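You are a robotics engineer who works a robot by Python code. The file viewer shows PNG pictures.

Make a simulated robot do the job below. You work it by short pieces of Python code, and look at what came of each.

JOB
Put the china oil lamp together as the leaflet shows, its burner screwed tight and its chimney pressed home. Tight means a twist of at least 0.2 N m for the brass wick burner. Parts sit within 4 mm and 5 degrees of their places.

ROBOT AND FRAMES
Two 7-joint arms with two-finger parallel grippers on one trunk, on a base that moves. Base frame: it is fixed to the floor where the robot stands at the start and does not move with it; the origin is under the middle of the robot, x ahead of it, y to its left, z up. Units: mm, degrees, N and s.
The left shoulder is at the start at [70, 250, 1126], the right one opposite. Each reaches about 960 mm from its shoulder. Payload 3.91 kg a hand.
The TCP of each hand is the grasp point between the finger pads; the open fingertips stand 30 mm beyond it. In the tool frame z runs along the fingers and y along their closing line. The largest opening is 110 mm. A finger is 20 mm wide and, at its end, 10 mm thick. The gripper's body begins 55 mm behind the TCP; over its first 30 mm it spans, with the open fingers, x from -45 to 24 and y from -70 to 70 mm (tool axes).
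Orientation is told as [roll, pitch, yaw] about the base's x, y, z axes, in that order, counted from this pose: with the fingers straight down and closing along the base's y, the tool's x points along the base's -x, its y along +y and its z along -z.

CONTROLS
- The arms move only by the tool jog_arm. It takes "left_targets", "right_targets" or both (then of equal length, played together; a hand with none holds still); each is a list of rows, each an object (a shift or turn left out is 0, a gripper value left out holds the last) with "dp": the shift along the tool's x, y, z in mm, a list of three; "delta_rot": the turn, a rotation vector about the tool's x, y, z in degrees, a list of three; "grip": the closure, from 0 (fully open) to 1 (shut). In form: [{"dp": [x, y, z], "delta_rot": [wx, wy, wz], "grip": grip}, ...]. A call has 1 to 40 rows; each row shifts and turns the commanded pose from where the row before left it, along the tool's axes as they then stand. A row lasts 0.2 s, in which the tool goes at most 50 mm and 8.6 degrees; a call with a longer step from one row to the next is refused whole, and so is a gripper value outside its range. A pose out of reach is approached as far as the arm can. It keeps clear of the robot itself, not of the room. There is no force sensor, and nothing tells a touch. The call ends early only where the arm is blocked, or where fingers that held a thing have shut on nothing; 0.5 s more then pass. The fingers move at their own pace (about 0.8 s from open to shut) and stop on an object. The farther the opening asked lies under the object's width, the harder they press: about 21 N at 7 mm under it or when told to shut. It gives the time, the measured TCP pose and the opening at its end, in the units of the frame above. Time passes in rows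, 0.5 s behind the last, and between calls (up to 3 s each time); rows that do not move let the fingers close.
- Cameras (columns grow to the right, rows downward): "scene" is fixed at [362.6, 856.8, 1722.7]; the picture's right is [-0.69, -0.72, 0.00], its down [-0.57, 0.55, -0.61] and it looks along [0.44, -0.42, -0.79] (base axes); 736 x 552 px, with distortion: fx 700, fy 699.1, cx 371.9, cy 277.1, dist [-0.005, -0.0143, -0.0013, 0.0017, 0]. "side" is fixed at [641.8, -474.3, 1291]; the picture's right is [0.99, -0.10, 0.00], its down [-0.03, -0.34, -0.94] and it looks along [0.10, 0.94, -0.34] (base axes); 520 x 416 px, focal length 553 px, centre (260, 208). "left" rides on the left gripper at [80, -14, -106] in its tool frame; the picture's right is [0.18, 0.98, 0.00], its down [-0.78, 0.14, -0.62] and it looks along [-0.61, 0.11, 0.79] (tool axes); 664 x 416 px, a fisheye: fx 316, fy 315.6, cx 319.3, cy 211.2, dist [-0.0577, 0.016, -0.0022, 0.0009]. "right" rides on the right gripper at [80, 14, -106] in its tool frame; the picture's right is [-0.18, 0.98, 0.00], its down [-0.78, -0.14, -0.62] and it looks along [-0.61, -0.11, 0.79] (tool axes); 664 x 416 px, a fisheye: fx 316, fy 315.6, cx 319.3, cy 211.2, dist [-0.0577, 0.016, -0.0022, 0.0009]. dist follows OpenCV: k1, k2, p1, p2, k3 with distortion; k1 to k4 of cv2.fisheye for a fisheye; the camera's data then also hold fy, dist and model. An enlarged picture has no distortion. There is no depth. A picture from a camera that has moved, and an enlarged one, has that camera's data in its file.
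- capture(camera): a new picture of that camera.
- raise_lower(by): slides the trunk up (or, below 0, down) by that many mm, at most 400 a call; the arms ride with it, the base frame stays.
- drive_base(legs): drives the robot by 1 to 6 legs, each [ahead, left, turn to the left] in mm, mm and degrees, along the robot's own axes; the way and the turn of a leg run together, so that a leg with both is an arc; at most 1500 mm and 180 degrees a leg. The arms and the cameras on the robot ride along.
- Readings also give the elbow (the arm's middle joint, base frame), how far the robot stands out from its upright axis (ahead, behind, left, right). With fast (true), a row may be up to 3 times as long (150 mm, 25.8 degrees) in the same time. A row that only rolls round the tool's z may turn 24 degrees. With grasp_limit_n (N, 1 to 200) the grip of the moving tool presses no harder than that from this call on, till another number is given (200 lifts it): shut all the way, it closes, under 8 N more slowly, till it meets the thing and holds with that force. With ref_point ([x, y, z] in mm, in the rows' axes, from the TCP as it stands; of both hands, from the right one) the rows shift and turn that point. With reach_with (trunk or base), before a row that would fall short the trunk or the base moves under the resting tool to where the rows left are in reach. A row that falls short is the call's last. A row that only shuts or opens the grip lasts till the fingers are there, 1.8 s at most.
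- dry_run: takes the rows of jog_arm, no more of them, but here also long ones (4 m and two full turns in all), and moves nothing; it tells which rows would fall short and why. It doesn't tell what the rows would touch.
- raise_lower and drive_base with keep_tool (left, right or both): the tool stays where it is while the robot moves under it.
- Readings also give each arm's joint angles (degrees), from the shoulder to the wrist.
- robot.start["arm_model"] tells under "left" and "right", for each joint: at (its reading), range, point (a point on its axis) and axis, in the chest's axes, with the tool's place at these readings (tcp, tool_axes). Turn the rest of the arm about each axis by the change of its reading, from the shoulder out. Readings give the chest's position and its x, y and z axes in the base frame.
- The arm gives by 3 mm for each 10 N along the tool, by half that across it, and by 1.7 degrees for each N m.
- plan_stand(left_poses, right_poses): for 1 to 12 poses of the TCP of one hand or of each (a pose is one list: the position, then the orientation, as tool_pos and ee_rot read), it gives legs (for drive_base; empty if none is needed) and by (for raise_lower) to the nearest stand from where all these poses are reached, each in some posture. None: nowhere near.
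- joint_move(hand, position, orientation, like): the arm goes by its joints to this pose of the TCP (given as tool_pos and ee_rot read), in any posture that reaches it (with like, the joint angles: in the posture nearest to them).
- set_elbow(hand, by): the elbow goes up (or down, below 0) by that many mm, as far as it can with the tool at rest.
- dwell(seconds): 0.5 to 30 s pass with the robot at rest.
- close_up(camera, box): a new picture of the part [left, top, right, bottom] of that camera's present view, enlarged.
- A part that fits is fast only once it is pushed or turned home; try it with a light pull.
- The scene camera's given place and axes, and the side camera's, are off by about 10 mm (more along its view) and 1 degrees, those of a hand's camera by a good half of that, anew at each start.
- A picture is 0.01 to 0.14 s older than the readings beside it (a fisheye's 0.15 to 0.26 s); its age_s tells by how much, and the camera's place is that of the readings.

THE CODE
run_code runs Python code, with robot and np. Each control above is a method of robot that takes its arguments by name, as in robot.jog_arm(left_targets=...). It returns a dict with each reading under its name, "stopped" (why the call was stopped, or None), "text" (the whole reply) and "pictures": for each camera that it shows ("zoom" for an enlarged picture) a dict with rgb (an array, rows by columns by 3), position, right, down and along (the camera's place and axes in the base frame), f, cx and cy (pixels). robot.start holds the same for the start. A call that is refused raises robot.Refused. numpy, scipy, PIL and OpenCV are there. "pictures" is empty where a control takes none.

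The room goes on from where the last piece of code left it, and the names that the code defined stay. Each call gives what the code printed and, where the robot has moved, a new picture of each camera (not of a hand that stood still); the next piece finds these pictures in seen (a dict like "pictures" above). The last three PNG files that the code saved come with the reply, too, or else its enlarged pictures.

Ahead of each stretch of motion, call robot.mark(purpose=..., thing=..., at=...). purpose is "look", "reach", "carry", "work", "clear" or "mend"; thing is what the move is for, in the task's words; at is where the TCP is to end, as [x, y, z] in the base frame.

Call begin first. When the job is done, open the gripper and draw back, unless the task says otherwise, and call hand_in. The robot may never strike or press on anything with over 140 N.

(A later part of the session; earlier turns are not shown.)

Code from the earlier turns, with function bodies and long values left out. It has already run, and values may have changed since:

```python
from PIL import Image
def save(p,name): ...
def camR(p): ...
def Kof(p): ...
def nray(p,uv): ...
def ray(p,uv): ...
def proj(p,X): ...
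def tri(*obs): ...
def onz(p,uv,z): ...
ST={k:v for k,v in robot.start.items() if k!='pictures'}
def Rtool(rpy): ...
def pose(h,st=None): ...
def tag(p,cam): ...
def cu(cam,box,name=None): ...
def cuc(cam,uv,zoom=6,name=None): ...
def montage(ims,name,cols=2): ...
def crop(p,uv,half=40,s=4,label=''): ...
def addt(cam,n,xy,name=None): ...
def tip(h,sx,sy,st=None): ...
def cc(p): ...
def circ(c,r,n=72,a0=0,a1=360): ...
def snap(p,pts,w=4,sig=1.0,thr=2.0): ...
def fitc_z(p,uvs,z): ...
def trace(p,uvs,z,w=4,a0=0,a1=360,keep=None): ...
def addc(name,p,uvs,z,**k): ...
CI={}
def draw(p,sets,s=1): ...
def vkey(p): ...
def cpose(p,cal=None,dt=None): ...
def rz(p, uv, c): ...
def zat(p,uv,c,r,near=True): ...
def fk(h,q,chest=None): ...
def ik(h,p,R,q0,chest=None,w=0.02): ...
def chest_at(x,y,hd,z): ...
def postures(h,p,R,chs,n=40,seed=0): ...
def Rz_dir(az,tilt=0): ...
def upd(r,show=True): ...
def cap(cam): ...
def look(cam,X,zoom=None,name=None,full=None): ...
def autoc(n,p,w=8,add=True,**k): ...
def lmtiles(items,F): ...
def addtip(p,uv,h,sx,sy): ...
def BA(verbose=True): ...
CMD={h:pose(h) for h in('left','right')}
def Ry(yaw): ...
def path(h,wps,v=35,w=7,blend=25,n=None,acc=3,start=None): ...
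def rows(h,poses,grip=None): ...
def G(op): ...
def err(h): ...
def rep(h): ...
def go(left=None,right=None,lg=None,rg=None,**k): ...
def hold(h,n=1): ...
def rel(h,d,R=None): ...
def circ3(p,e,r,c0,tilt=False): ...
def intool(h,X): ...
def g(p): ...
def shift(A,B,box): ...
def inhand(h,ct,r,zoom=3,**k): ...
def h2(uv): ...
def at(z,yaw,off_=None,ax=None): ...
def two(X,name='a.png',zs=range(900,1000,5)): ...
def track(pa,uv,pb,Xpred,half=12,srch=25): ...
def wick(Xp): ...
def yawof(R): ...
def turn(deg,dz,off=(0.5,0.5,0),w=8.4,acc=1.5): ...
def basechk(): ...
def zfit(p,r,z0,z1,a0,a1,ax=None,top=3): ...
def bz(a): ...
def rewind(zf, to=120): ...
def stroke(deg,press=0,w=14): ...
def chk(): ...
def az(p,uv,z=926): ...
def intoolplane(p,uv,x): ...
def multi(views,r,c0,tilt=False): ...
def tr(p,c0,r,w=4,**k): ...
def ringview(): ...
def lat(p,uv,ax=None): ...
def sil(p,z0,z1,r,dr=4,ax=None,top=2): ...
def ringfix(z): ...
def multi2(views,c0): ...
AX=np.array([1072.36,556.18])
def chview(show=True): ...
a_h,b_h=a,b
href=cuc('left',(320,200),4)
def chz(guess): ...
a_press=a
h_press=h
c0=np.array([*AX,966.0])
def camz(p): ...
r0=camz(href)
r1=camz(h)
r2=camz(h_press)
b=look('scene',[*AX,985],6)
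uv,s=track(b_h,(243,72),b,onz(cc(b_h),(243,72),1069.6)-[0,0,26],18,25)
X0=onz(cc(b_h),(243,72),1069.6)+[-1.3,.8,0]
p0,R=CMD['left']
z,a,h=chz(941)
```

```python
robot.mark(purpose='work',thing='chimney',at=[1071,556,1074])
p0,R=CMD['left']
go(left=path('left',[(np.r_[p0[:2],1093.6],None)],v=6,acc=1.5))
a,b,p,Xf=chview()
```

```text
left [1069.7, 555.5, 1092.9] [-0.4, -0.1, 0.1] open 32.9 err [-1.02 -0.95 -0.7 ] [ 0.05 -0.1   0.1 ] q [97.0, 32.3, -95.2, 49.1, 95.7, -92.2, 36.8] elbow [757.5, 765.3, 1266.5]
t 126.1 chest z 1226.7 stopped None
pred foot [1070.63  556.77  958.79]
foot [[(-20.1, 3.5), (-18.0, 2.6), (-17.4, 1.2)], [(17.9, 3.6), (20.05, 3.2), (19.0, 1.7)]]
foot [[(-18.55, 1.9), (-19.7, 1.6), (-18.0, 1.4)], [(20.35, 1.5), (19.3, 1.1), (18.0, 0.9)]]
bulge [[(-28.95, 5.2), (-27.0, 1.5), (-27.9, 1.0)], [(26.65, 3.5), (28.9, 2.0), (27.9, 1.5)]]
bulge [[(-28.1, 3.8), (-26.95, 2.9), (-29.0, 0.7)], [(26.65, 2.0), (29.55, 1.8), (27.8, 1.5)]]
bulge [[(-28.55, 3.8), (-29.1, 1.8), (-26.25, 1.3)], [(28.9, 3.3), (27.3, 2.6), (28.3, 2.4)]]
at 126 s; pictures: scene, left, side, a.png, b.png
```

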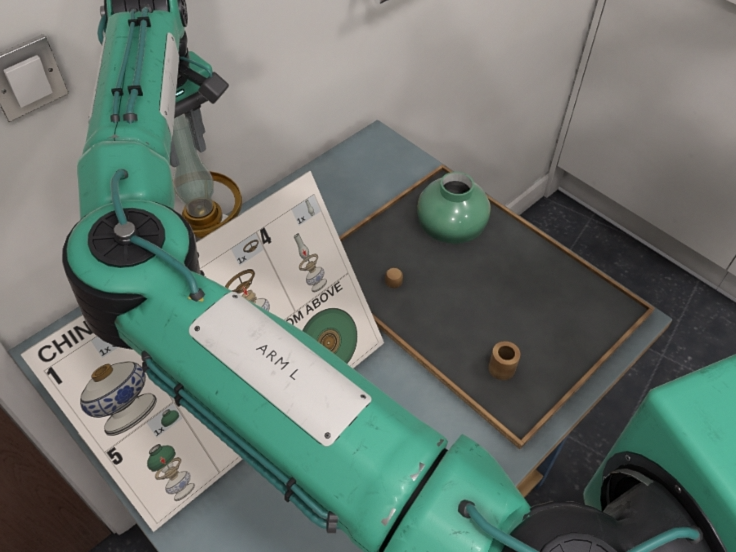

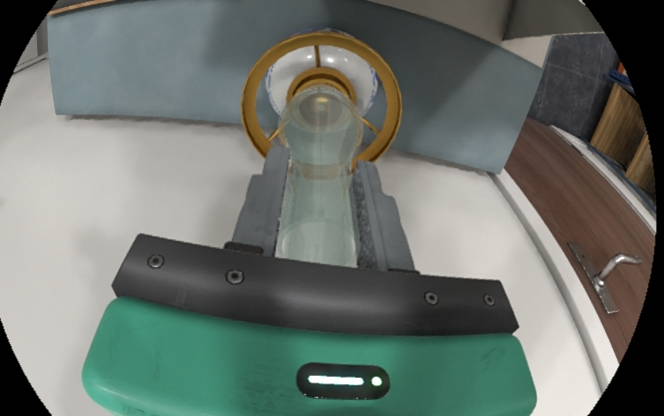

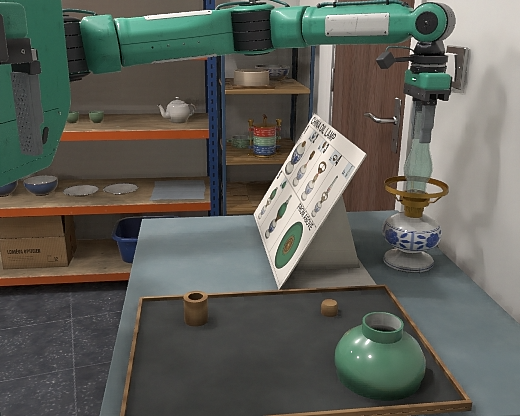

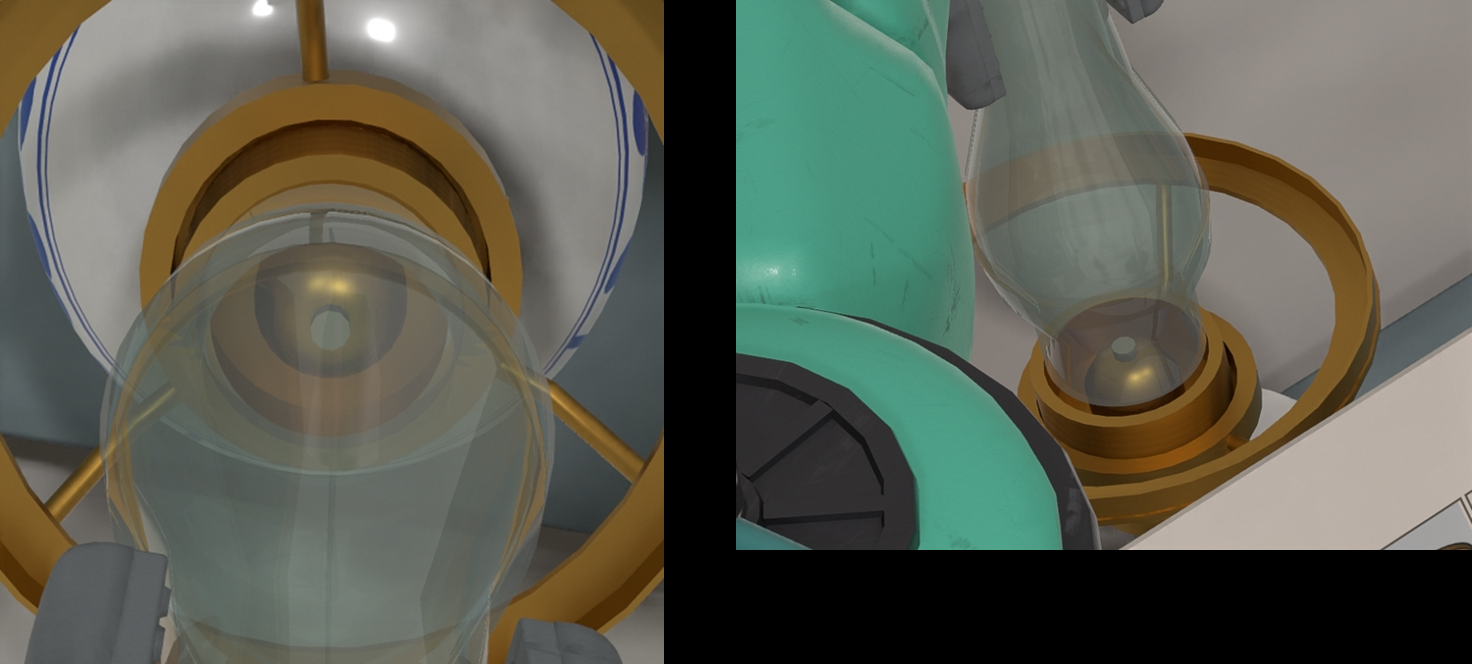

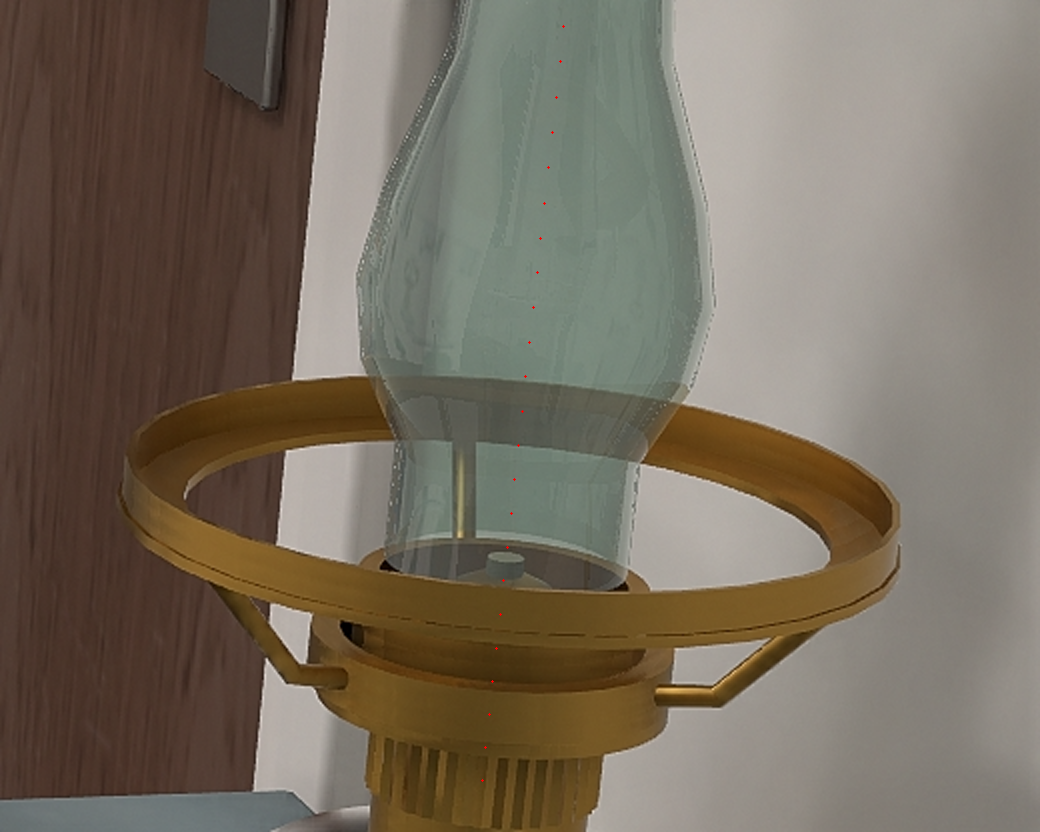

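```python
zfree,_,_=chz(959)
go(left=path('left',[rel('left',[0.1,0.3,-1]),rel('left',[0.1,0.3,-8])],v=3,acc=1,blend=0))
z,a,h=chz(951)
assert z<953
p0,R=CMD['left']
go(left=[(np.r_[p0[:2],z],R) for z in (1083,1080,1077,1074,1071.5,1069.5,1068,1067.3,1067.3)])
z,a_p2,h=chz(940); print('finger px vs first press',shift(a_press,a_p2,(255,20,345,60)))
s_=shift(a_press,a_p2,(255,20,345,60))[0][1]*0.347
assert z<940.3
go(left=[(np.r_[p0[:2],z-s_],R) for z in (1070,1072.5,1074.4,1075.2)])
z,a,h=chz(940); print('finger px',shift(a_p2,a,(255,20,345,60)),'cmd',CMD['left'][0])
montage([a_p2,a],'a.png')
```

```text
chimney foot z 958.5 (np.float64(0.9842113424359432), np.float64(0.5))
left [1070.4, 555.3, 1086.4] [-0.4, -0.2, 0.1] open 32.9 err [-0.42 -1.45  0.8 ] [ 0.05 -0.2   0.1 ] q [96.4, 32.6, -95.2, 49.7, 95.4, -91.5, 37.1] elbow [756.4, 767.8, 1261.7]
t 127.2 chest z 1226.7 stopped None
chimney foot z 952.0 (np.float64(0.978192294817284), np.float64(0.0))
left [1070.9, 556.1, 1074.5] [-0.5, -0.4, 0.2] open 32.9 err [ 0.08 -0.65  7.2 ] [-0.05 -0.4   0.2 ] q [95.2, 32.6, -94.9, 49.6, 94.8, -90.5, 37.0] elbow [759.2, 764.5, 1256.8]
t 129.1 chest z 1226.6 stopped None
chimney foot z 939.0 (np.float64(0.9717466442893089), np.float64(0.0))
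finger px vs first press ([0.19099999964237213, 0.028999999165534973], 0.995)
left [1071.0, 556.0, 1074.6] [-0.4, -0.4, 0.2] open 32.9 err [ 0.18 -0.75 -0.59] [ 0.05 -0.4   0.2 ] q [96.4, 32.8, -97.2, 50.1, 96.6, -89.8, 37.2] elbow [758.0, 764.8, 1264.3]
t 130.1 chest z 1225.7 stopped None
chimney foot z 939.6 (np.float64(0.9732224528990215), np.float64(0.0))
finger px ([0.7919999957084656, -0.08399999886751175], 0.999) cmd [1070.82  556.75 1075.19]
at 130 s; pictures: scene, left, side, a.png
```

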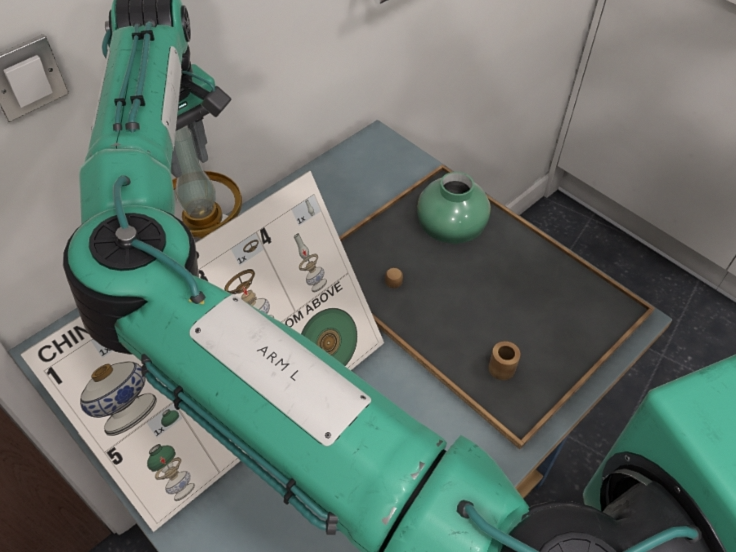

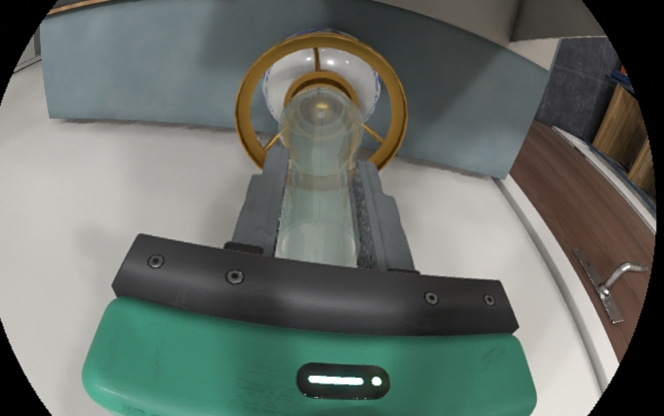

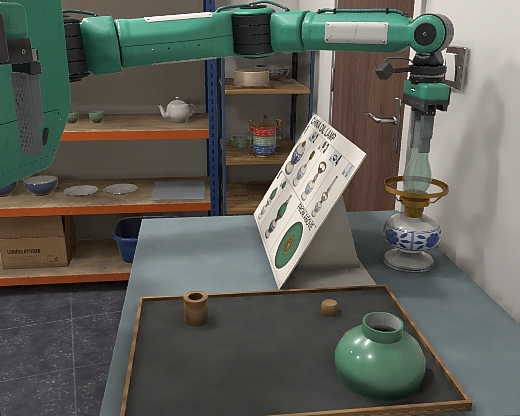

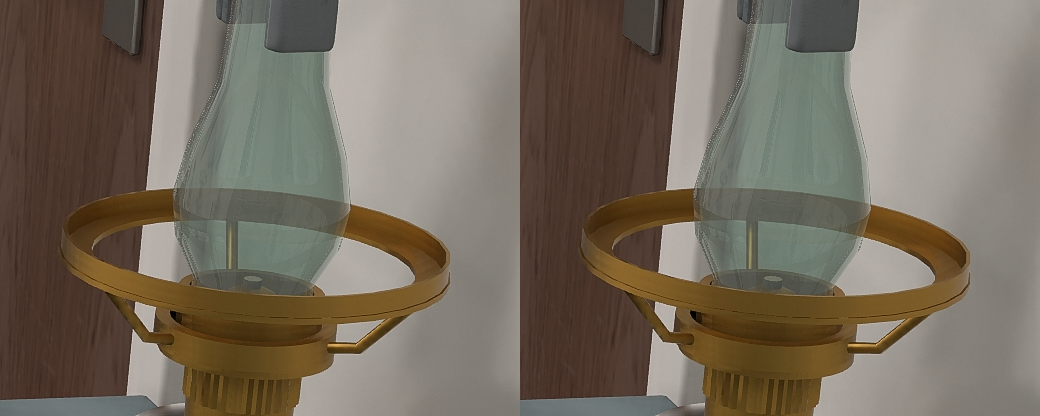

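```python
robot.mark(purpose='clear',thing='chimney',at=[1071,557,1160])
p0,R=CMD['left']
go(left=[(np.r_[p0[:2],z],R) for z in (1073,1073,1073,1075,1085,1105,1130,1150,1160)],lg={1:G(76)})
pc_=look('left',[*AX,1000],3); La=look('side',[*AX,1010],2.8)
cs=CI['shadeO']
L=path('left',[([1060,535,1172],Ry(0)),([960,330,1150],None),([cs[0],cs[1],1040],None),([cs[0],cs[1],965],None)],v=40,blend=22)
print(len(L),np.array([p for p,_ in L]).round().tolist())
t=robot.dry_run(left_targets=rows('left',L+[(np.r_[cs[:2],z],Ry(0)) for z in (935,905)]))['text'];print(t)
if 'every row' in t:
    robot.mark(purpose='reach',thing='green shade',at=[float(cs[0]),float(cs[1]),906])
    go(left=L)
    p=look('left',cs[:3],4); e=autoc('shadeO',p,w=9,add=False); X,tl=circ3(p,e,cs[3],cs,True); print(X,tl,intool('left',X))
    montage([draw(p,[e]),pc_,La],'a.png')
```

```text
left [1070.4, 554.9, 1160.3] [-0.7, 0.1, 0.2] open 75.9 err [-0.42 -1.85  0.3 ] [-0.25  0.1   0.2 ] q [101.7, 30.4, -94.0, 45.1, 96.4, -97.9, 35.0] elbow [755.3, 752.1, 1296.9]
t 132.4 chest z 1225.3 stopped None
17 [[1068.0, 552.0, 1162.0], [1060.0, 536.0, 1167.0], [1047.0, 508.0, 1169.0], [1030.0, 474.0, 1165.0], [1014.0, 440.0, 1162.0], [997.0, 406.0, 1158.0], [981.0, 372.0, 1154.0], [964.0, 339.0, 1149.0], [950.0, 308.0, 1134.0], [936.0, 279.0, 1113.0], [922.0, 251.0, 1093.0], [908.0, 222.0, 1072.0], [895.0, 195.0, 1050.0], [888.0, 180.0, 1021.0], [888.0, 178.0, 990.0], [887.0, 178.0, 971.0], [887.0, 178.0, 965.0]]
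every row is in reach
left [886.6, 175.6, 965.5] [0.0, 0.3, 0.2] open 75.9 err [-0.89 -2.6   0.5 ] [-0.   0.3  0.2] q [87.3, -5.6, -98.6, 40.4, 94.8, -82.5, 66.0] elbow [714.9, 508.4, 1205.4]
t 136.5 chest z 1225.7 stopped None
shadeO left 67 [889.3  177.83  28.25] d [ 1.81 -0.38  0.23]
[888.63 177.67 893.4 ] [ 0.02 -0.1 ] [-2.41  2.06 72.09]
at 137 s; pictures: scene, left, side, a.png
```

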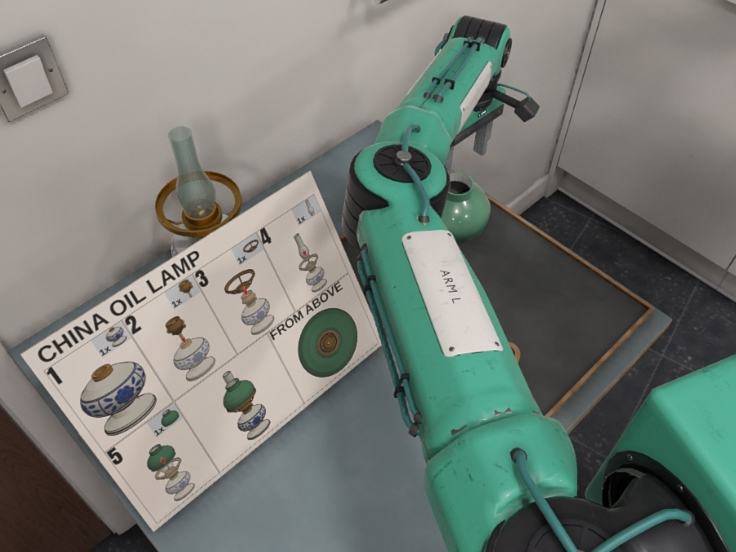

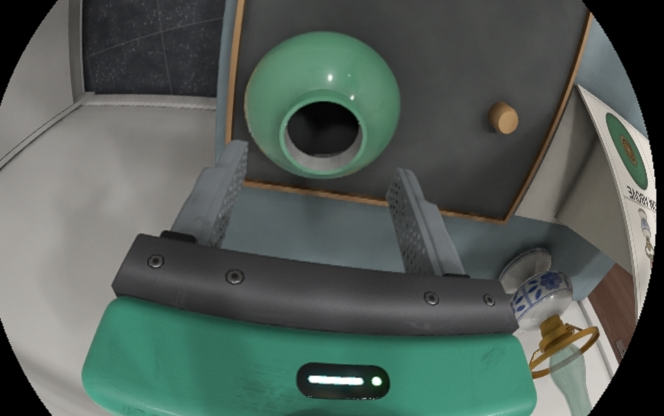

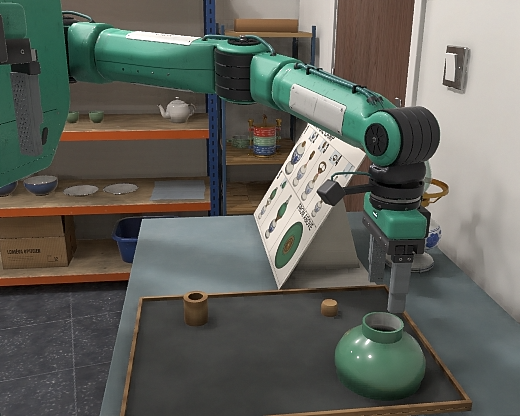

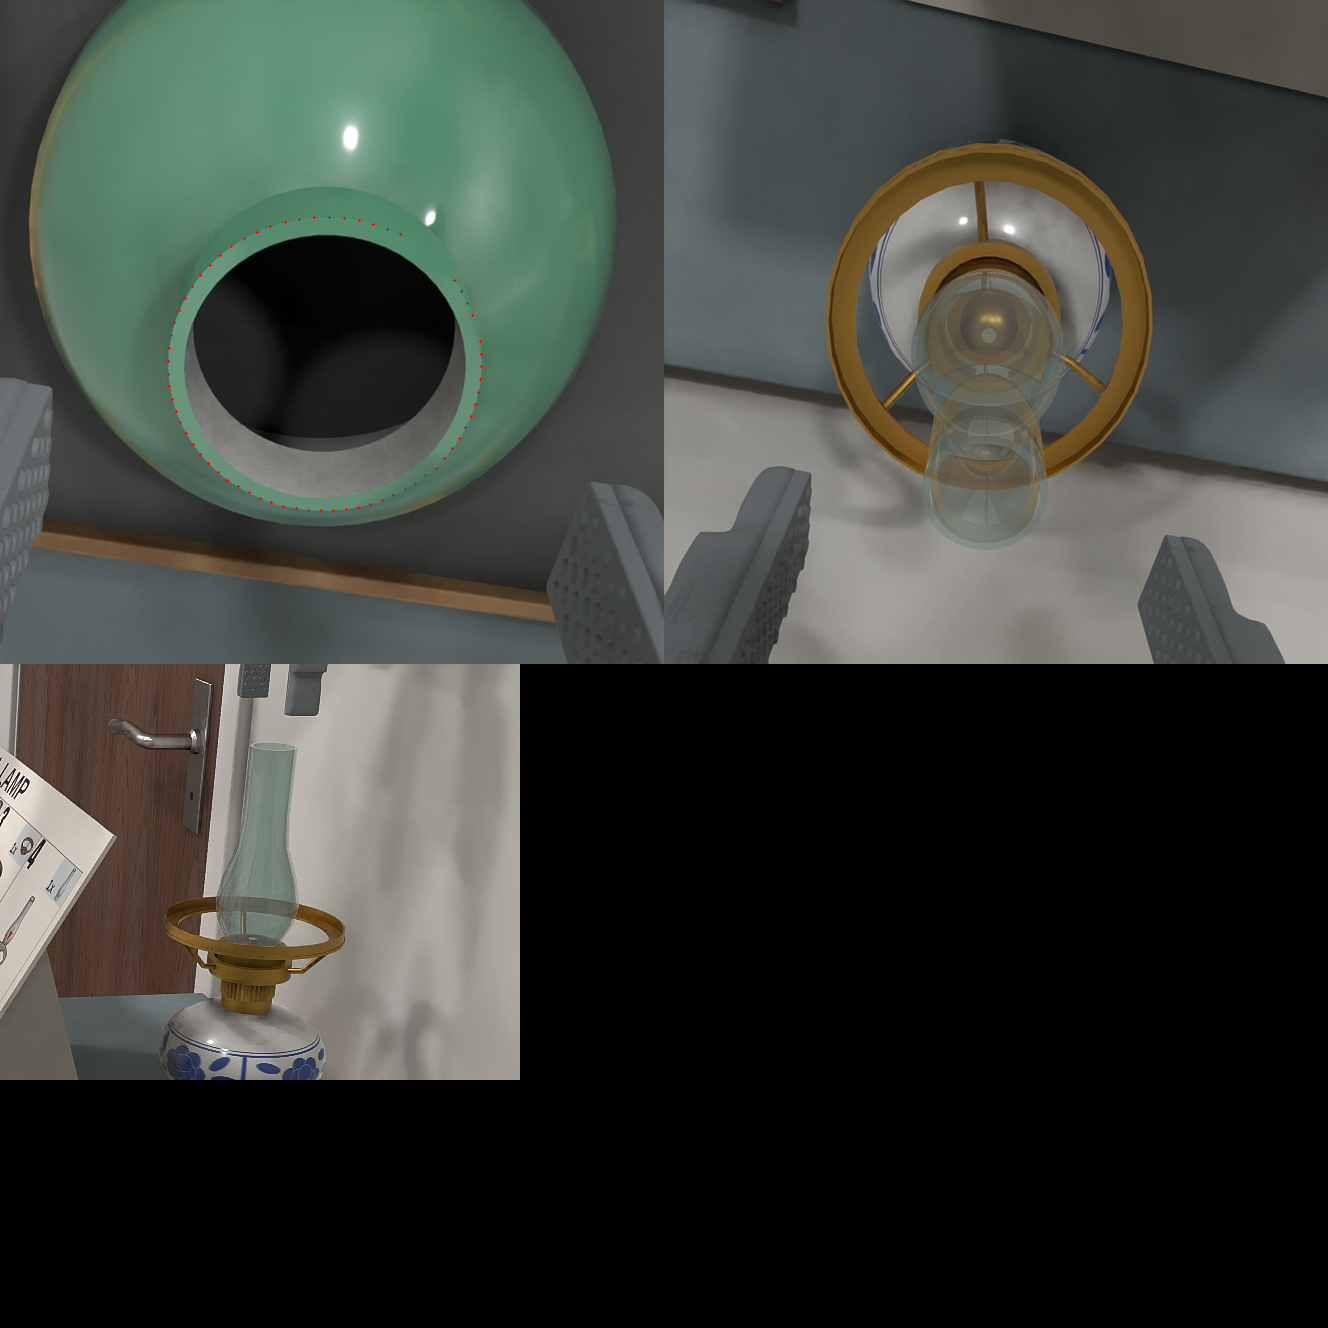

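```python
Lb=look('scene',[*AX,975],6)
go(left=path('left',[rel('left',[1.6,1.3,-25]),rel('left',[1.6,1.3,-58.3])],v=18,acc=2.5,blend=6))
p,e,X=inhand('left',[0,0.4,14.3],cs[3],zoom=3,w=8)
a=look('side',cs[:3],6); montage([draw(p,[e]),a,Lb],'a.png')
```

```text
left [889.2, 178.2, 907.1] [0.0, 0.3, 0.2] open 75.9 err [ 0.11 -1.3   0.4 ] [-0.   0.3  0.2] q [82.2, -6.9, -98.9, 36.5, 91.9, -79.0, 64.0] elbow [705.0, 499.9, 1168.4]
t 138.0 chest z 1225.7 stopped None
in hand [-2.44  0.96 17.63] tilt [0.02 0.01] 25 world [891.54 179.17 889.46]
at 138 s; pictures: scene, left, side, a.png
```

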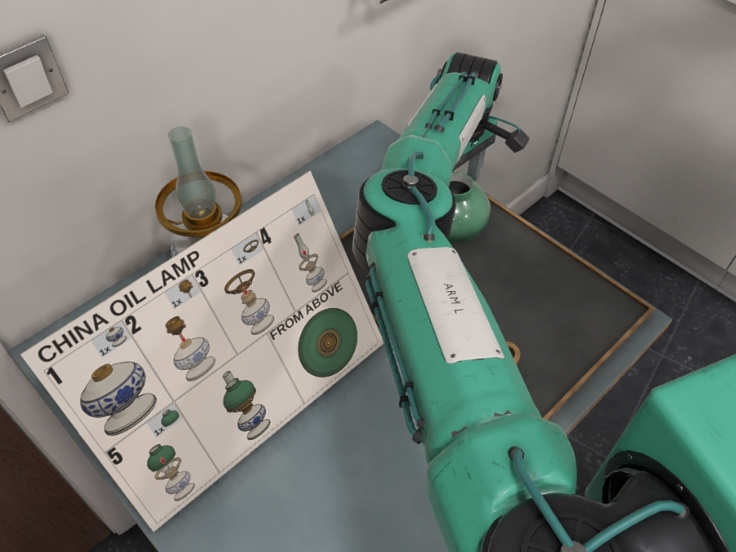

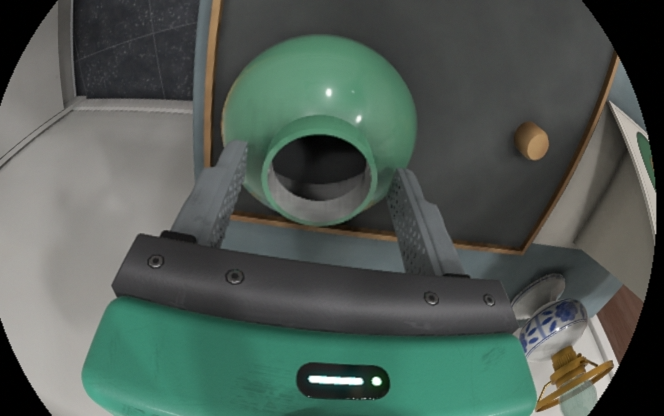

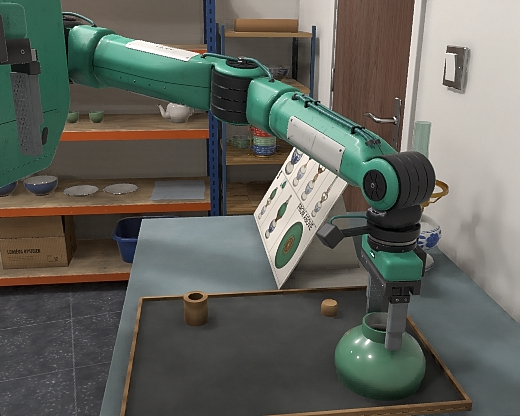

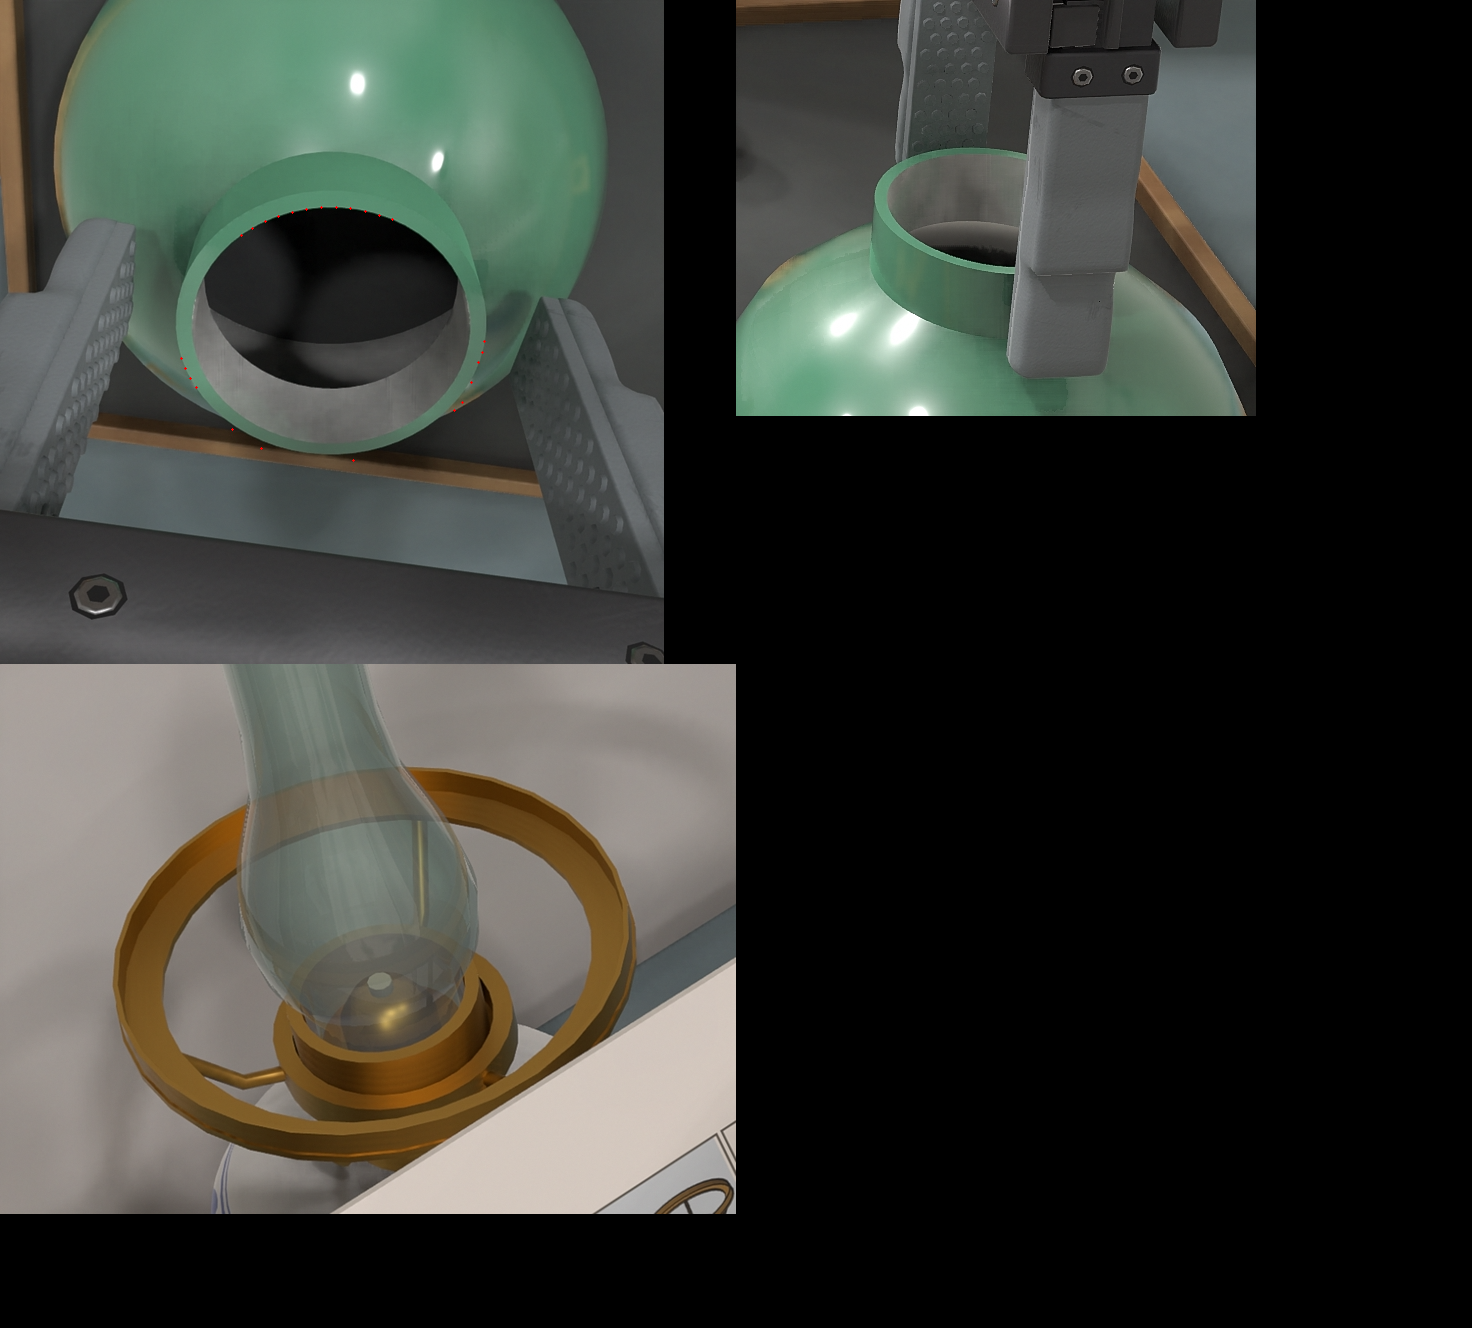

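```python
e,x=trace(p,[(192,328),(333,208),(471,328),(332,442),(232,410),(432,410),(240,238)],892,w=3); X,tl=circ3(p,e,25.0,cs,True); ct=intool('left',X); print(len(e),x,ct,tl)
assert abs(ct[0])<2.5 and abs(ct[1])<2.5 and 12<ct[2]<17
go(left=hold('left',4),lg={0:1.0})
assert 51<ST['left_opening']<58
hs0=cuc('left',(320,180),3)
robot.mark(purpose='carry',thing='green shade',at=[1072,556,1065])
go(left=path('left',[rel('left',[0,0,14])],v=4,acc=1.5))
hs1=cuc('left',(320,180),3)
def shadein(p):
    t,R=p['tool']; X=t+R@ct; e,x=tr(p,X,25.0,w=5); X,tl=circ3(p,e,25.0,X,True); print(len(e),'in tool',R.T@(X-t),'tilt',tl); return e
e0=shadein(hs0);e1=shadein(hs1)
a=look('side',cs[:3]-[0,0,25],3.5); montage([draw(hs0,[e0]),draw(hs1,[e1]),a],'a.png')
```

```text
70 [887.49 178.08  25.05] [ 1.78 -0.14 14.88] [-0.01 -0.01]
left [888.2, 179.0, 908.0] [0.0, 0.0, 0.1] open 55.7 err [-0.89 -0.5   1.3 ] [0.  0.  0.1] q [82.3, -7.0, -98.9, 36.5, 91.8, -79.1, 64.0] elbow [708.9, 498.6, 1170.9]
t 139.2 chest z 1225.7 stopped None
left [889.8, 179.3, 921.1] [-0.1, 0.0, 0.1] open 55.7 err [ 0.71 -0.2   0.4 ] [-0.1 -0.   0.1] q [83.3, -6.1, -98.2, 38.3, 91.8, -79.9, 64.9] elbow [710.5, 502.8, 1180.1]
t 140.4 chest z 1225.6 stopped None
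70 in tool [ 0.78  0.12 14.54] tilt [ 0.11 -0.09]
69 in tool [ 2.41 -0.43 13.43] tilt [0.04 0.09]
at 140 s; pictures: scene, left, side, a.png
```

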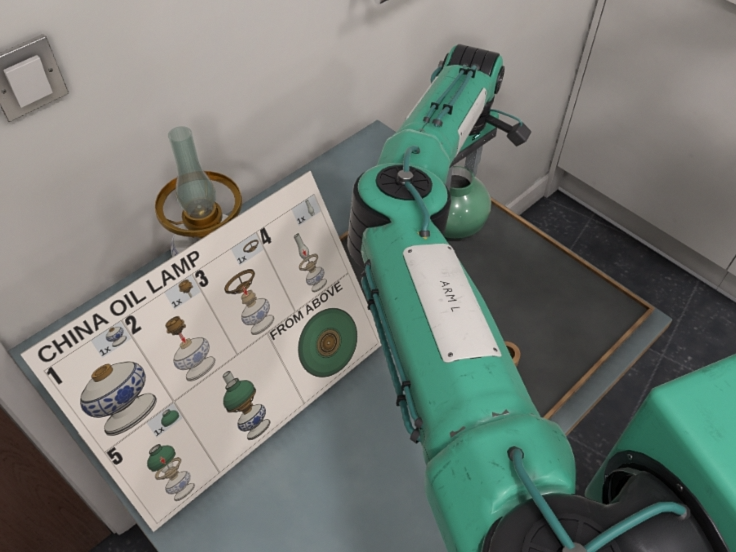

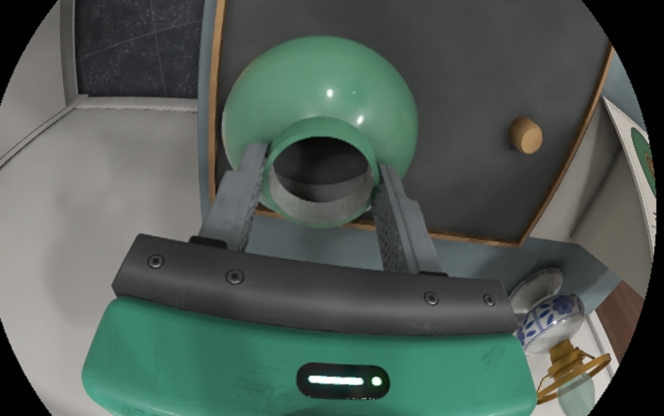

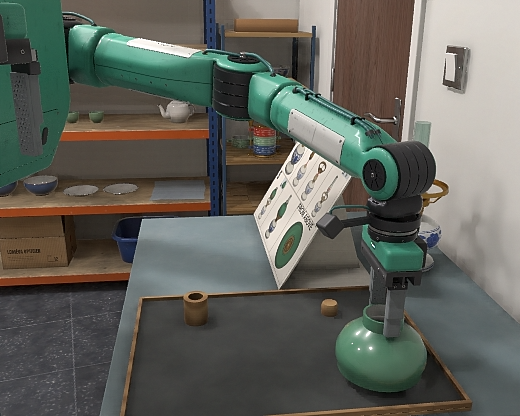

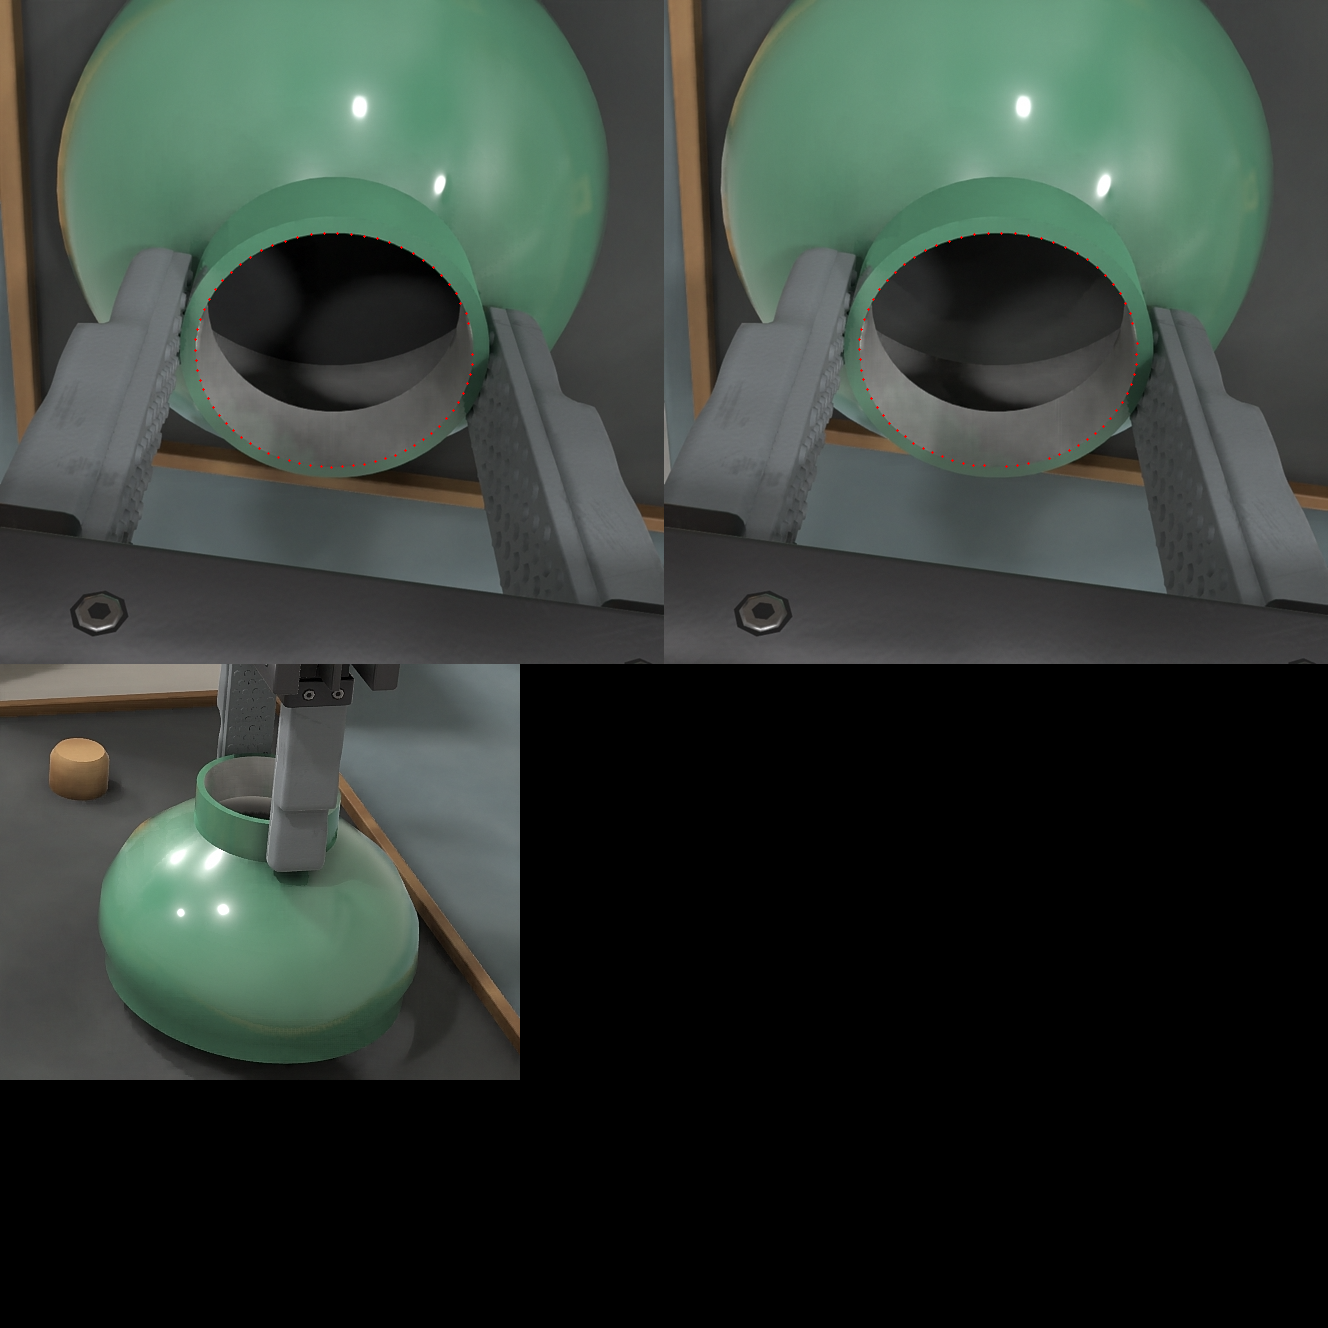

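```python
c0=np.array([*AX,974.0])
eb,xb=trace(Lb,[(114,300),(150,215),(240,141),(420,104),(540,140),(625,240),(130,375)],974,w=2.5,a0=-100,a1=95,keep=lambda q:not(240<q[0]<410)); print(xb,len(eb))
ea,xa=trace(a_p2,[(64,236),(90,209),(140,193),(350,206),(420,231),(448,258)],974,w=2,a0=-20,a1=155,keep=lambda q:not(170<q[0]<352)); print(xa,len(ea))
M=multi([(Lb,eb),(a_p2,ea)],xb[2],c0); print('ring rim',M); RC=M[0]
offs=np.array([1.6,-0.1,0]); bias=np.array([-0.6,0.0])
L=path('left',[([897,205,1050],None),([985,385,1219],None),at(1220,0,offs,RC[:2]+bias),at(1082,0,offs,RC[:2]+bias)],v=28,blend=14,acc=4)
print(len(L),np.array([p for p,_ in L]).round().tolist())
t=robot.dry_run(left_targets=rows('left',L))['text'];print(t)
def shview(zb):
    a=look('side',[*AX,1000],6);b=look('scene',[*AX,1010],5.5);p=cuc('left',(320,150),2.6)
    print('skirt side',sil(a,zb+1.5,zb+7,59.5,dr=3.5,ax=RC[:2])[:2])
    X=np.r_[RC[:2],zb+84.6]; V=[(q,tr(q,X,28.03,4)[0]) for q in (a,b)]; M=multi(V,28.03,X); print('neck top',[len(v[1]) for v in V],M,M[0][:2]-RC[:2])
    montage([p,draw(b,[V[1][1]])],'a.png'); Image.fromarray(draw(a,[V[0][1]],2)).save('b.png'); return a,b,p
if 'every row' in t and np.linalg.norm(RC[:2]-AX)<2:
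    go(left=L); a,b,p=shview(983.2)
```

```text
[1071.46  555.9    63.04] 56
[1072.21  557.84   61.59] 39
ring rim (array([1071.39,  555.92,  974.03]), array([], dtype=float64), 0.46)
30 [[889.0, 180.0, 924.0], [890.0, 182.0, 934.0], [891.0, 186.0, 951.0], [892.0, 190.0, 975.0], [894.0, 196.0, 1003.0], [896.0, 201.0, 1030.0], [900.0, 211.0, 1054.0], [909.0, 229.0, 1073.0], [918.0, 248.0, 1091.0], [927.0, 267.0, 1109.0], [937.0, 286.0, 1127.0], [946.0, 306.0, 1144.0], [956.0, 325.0, 1162.0], [965.0, 344.0, 1180.0], [974.0, 363.0, 1198.0], [984.0, 383.0, 1214.0], [996.0, 406.0, 1219.0], [1008.0, 431.0, 1219.0], [1021.0, 456.0, 1219.0], [1034.0, 480.0, 1220.0], [1046.0, 505.0, 1220.0], [1059.0, 530.0, 1220.0], [1070.0, 550.0, 1215.0], [1072.0, 556.0, 1193.0], [1072.0, 556.0, 1166.0], [1072.0, 556.0, 1138.0], [1072.0, 556.0, 1113.0], [1072.0, 556.0, 1096.0], [1072.0, 556.0, 1085.0], [1072.0, 556.0, 1082.0]]
every row is in reach
left [1071.0, 555.2, 1082.1] [-0.1, 0.0, 0.1] open 55.7 err [-1.39 -0.82  0.1 ] [-0.1 -0.   0.1] q [96.1, 31.9, -95.4, 48.5, 95.3, -91.7, 36.5] elbow [757.4, 758.2, 1262.0]
t 147.2 chest z 1226.2 stopped None
skirt side ([[(-60.1, 4.3), (-62.1, 0.6)], [(60.15, 1.7), (59.3, 1.3)]], 'mid')
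neck top [23, 44] (array([1070.9 ,  555.65, 1067.8 ]), array([], dtype=float64), 0.14) [-0.49 -0.27]
at 147 s; pictures: scene, left, side, a.png, b.png
```

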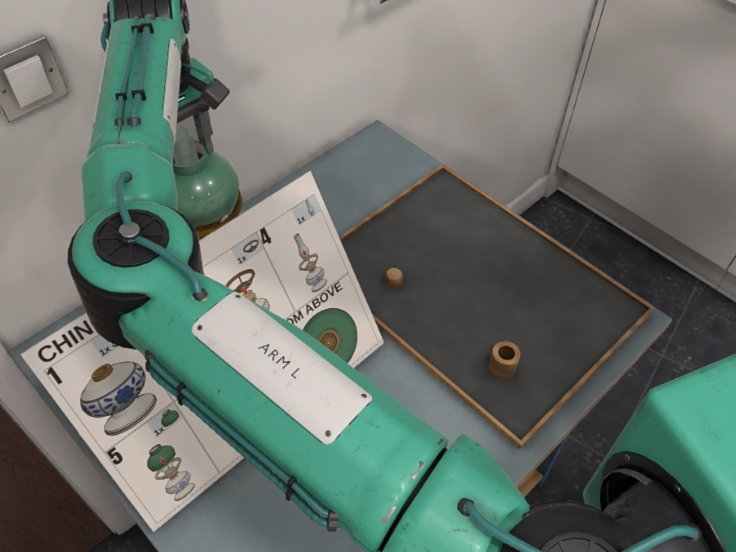

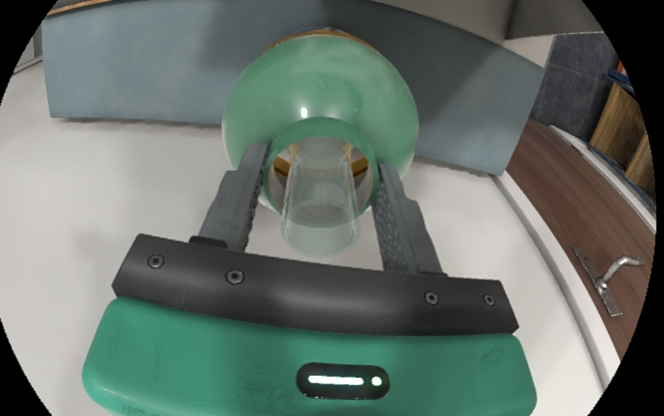

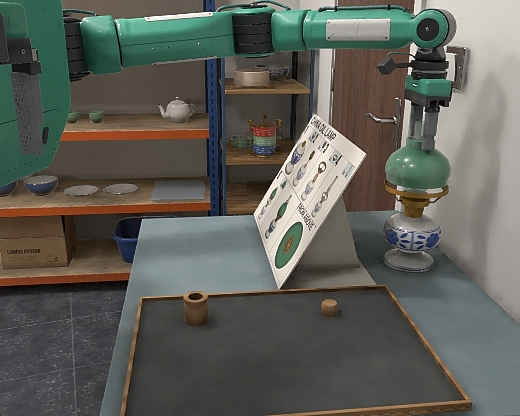

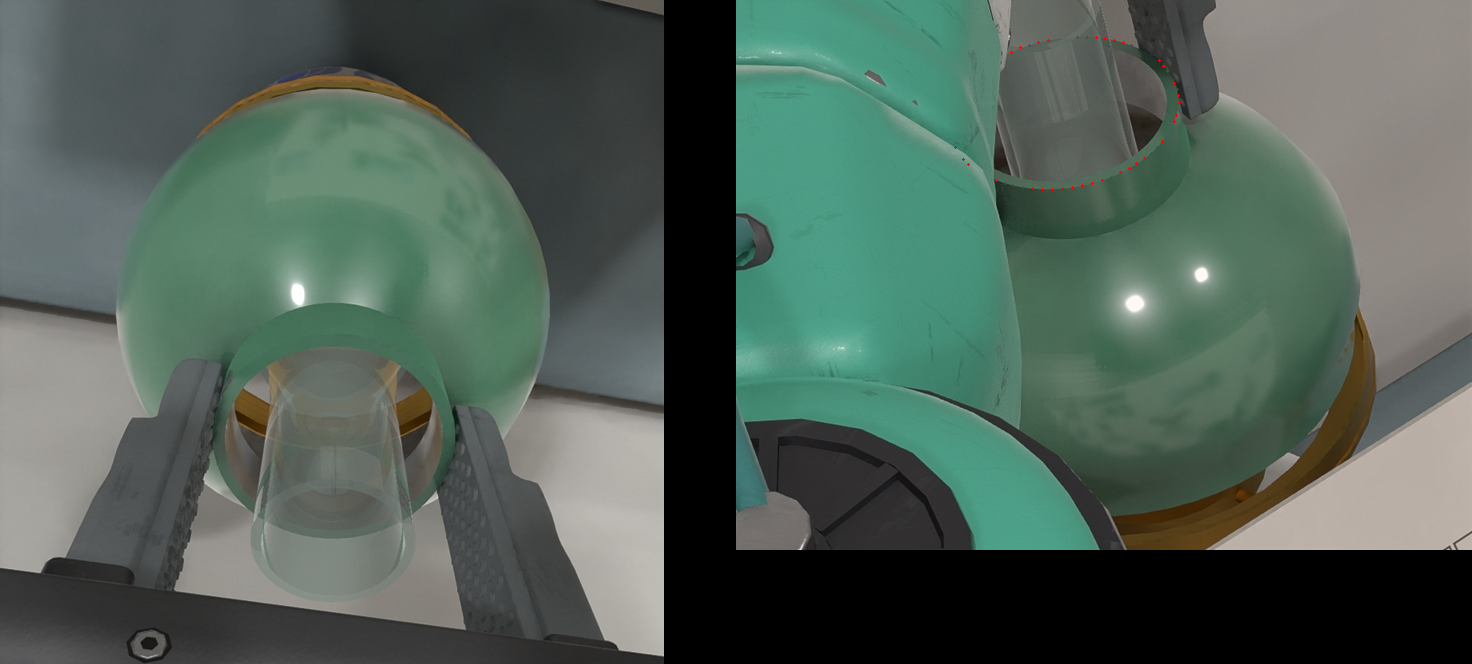

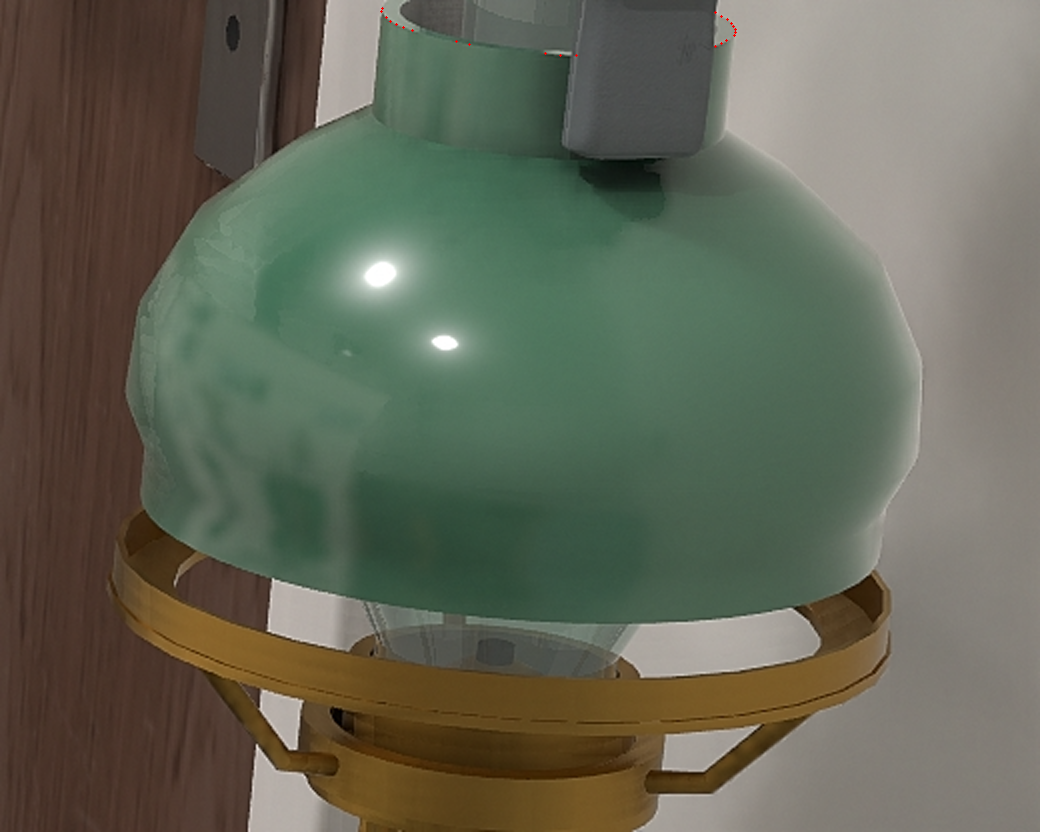

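```python
go(left=path('left',[rel('left',[0.3,0.3,-12])],v=4,acc=1.5))
a,b,p=shview(971.3)
if err('left')[0][2]<1.8:
    go(left=path('left',[rel('left',[0,0,-6.2])],v=2.5,acc=1))
    a,b,p=shview(965.9)
```

```text
left [1072.9, 554.9, 1070.7] [-0.1, 0.0, 0.1] open 55.7 err [ 0.21 -1.42  0.7 ] [-0.1 -0.   0.1] q [95.1, 32.0, -95.2, 48.6, 94.9, -90.8, 36.5] elbow [759.0, 759.9, 1255.8]
t 148.6 chest z 1226.2 stopped None
skirt side ([[(-59.55, 5.5), (-61.75, 1.9)], [(60.7, 8.9), (61.5, 5.0)]], 'mid')
neck top [22, 51] (array([1071.43,  555.2 , 1055.58]), array([], dtype=float64), 0.16) [ 0.04 -0.72]
left [1071.6, 555.7, 1065.9] [-0.1, -0.1, 0.1] open 55.7 err [-1.09 -0.62  2.1 ] [-0.1 -0.1  0.1] q [94.8, 32.1, -95.1, 48.7, 94.7, -90.5, 36.5] elbow [761.7, 761.8, 1255.0]
t 149.6 chest z 1226.5 stopped None
skirt side ([[(-59.8, 2.1), (-62.6, 1.3)], [(61.15, 2.7), (62.15, 2.2)]], 'mid')
neck top [16, 14] (array([1071.37,  556.34, 1051.44]), array([], dtype=float64), 0.68) [-0.02  0.42]
at 150 s; pictures: scene, left, side, a.png, b.png
```

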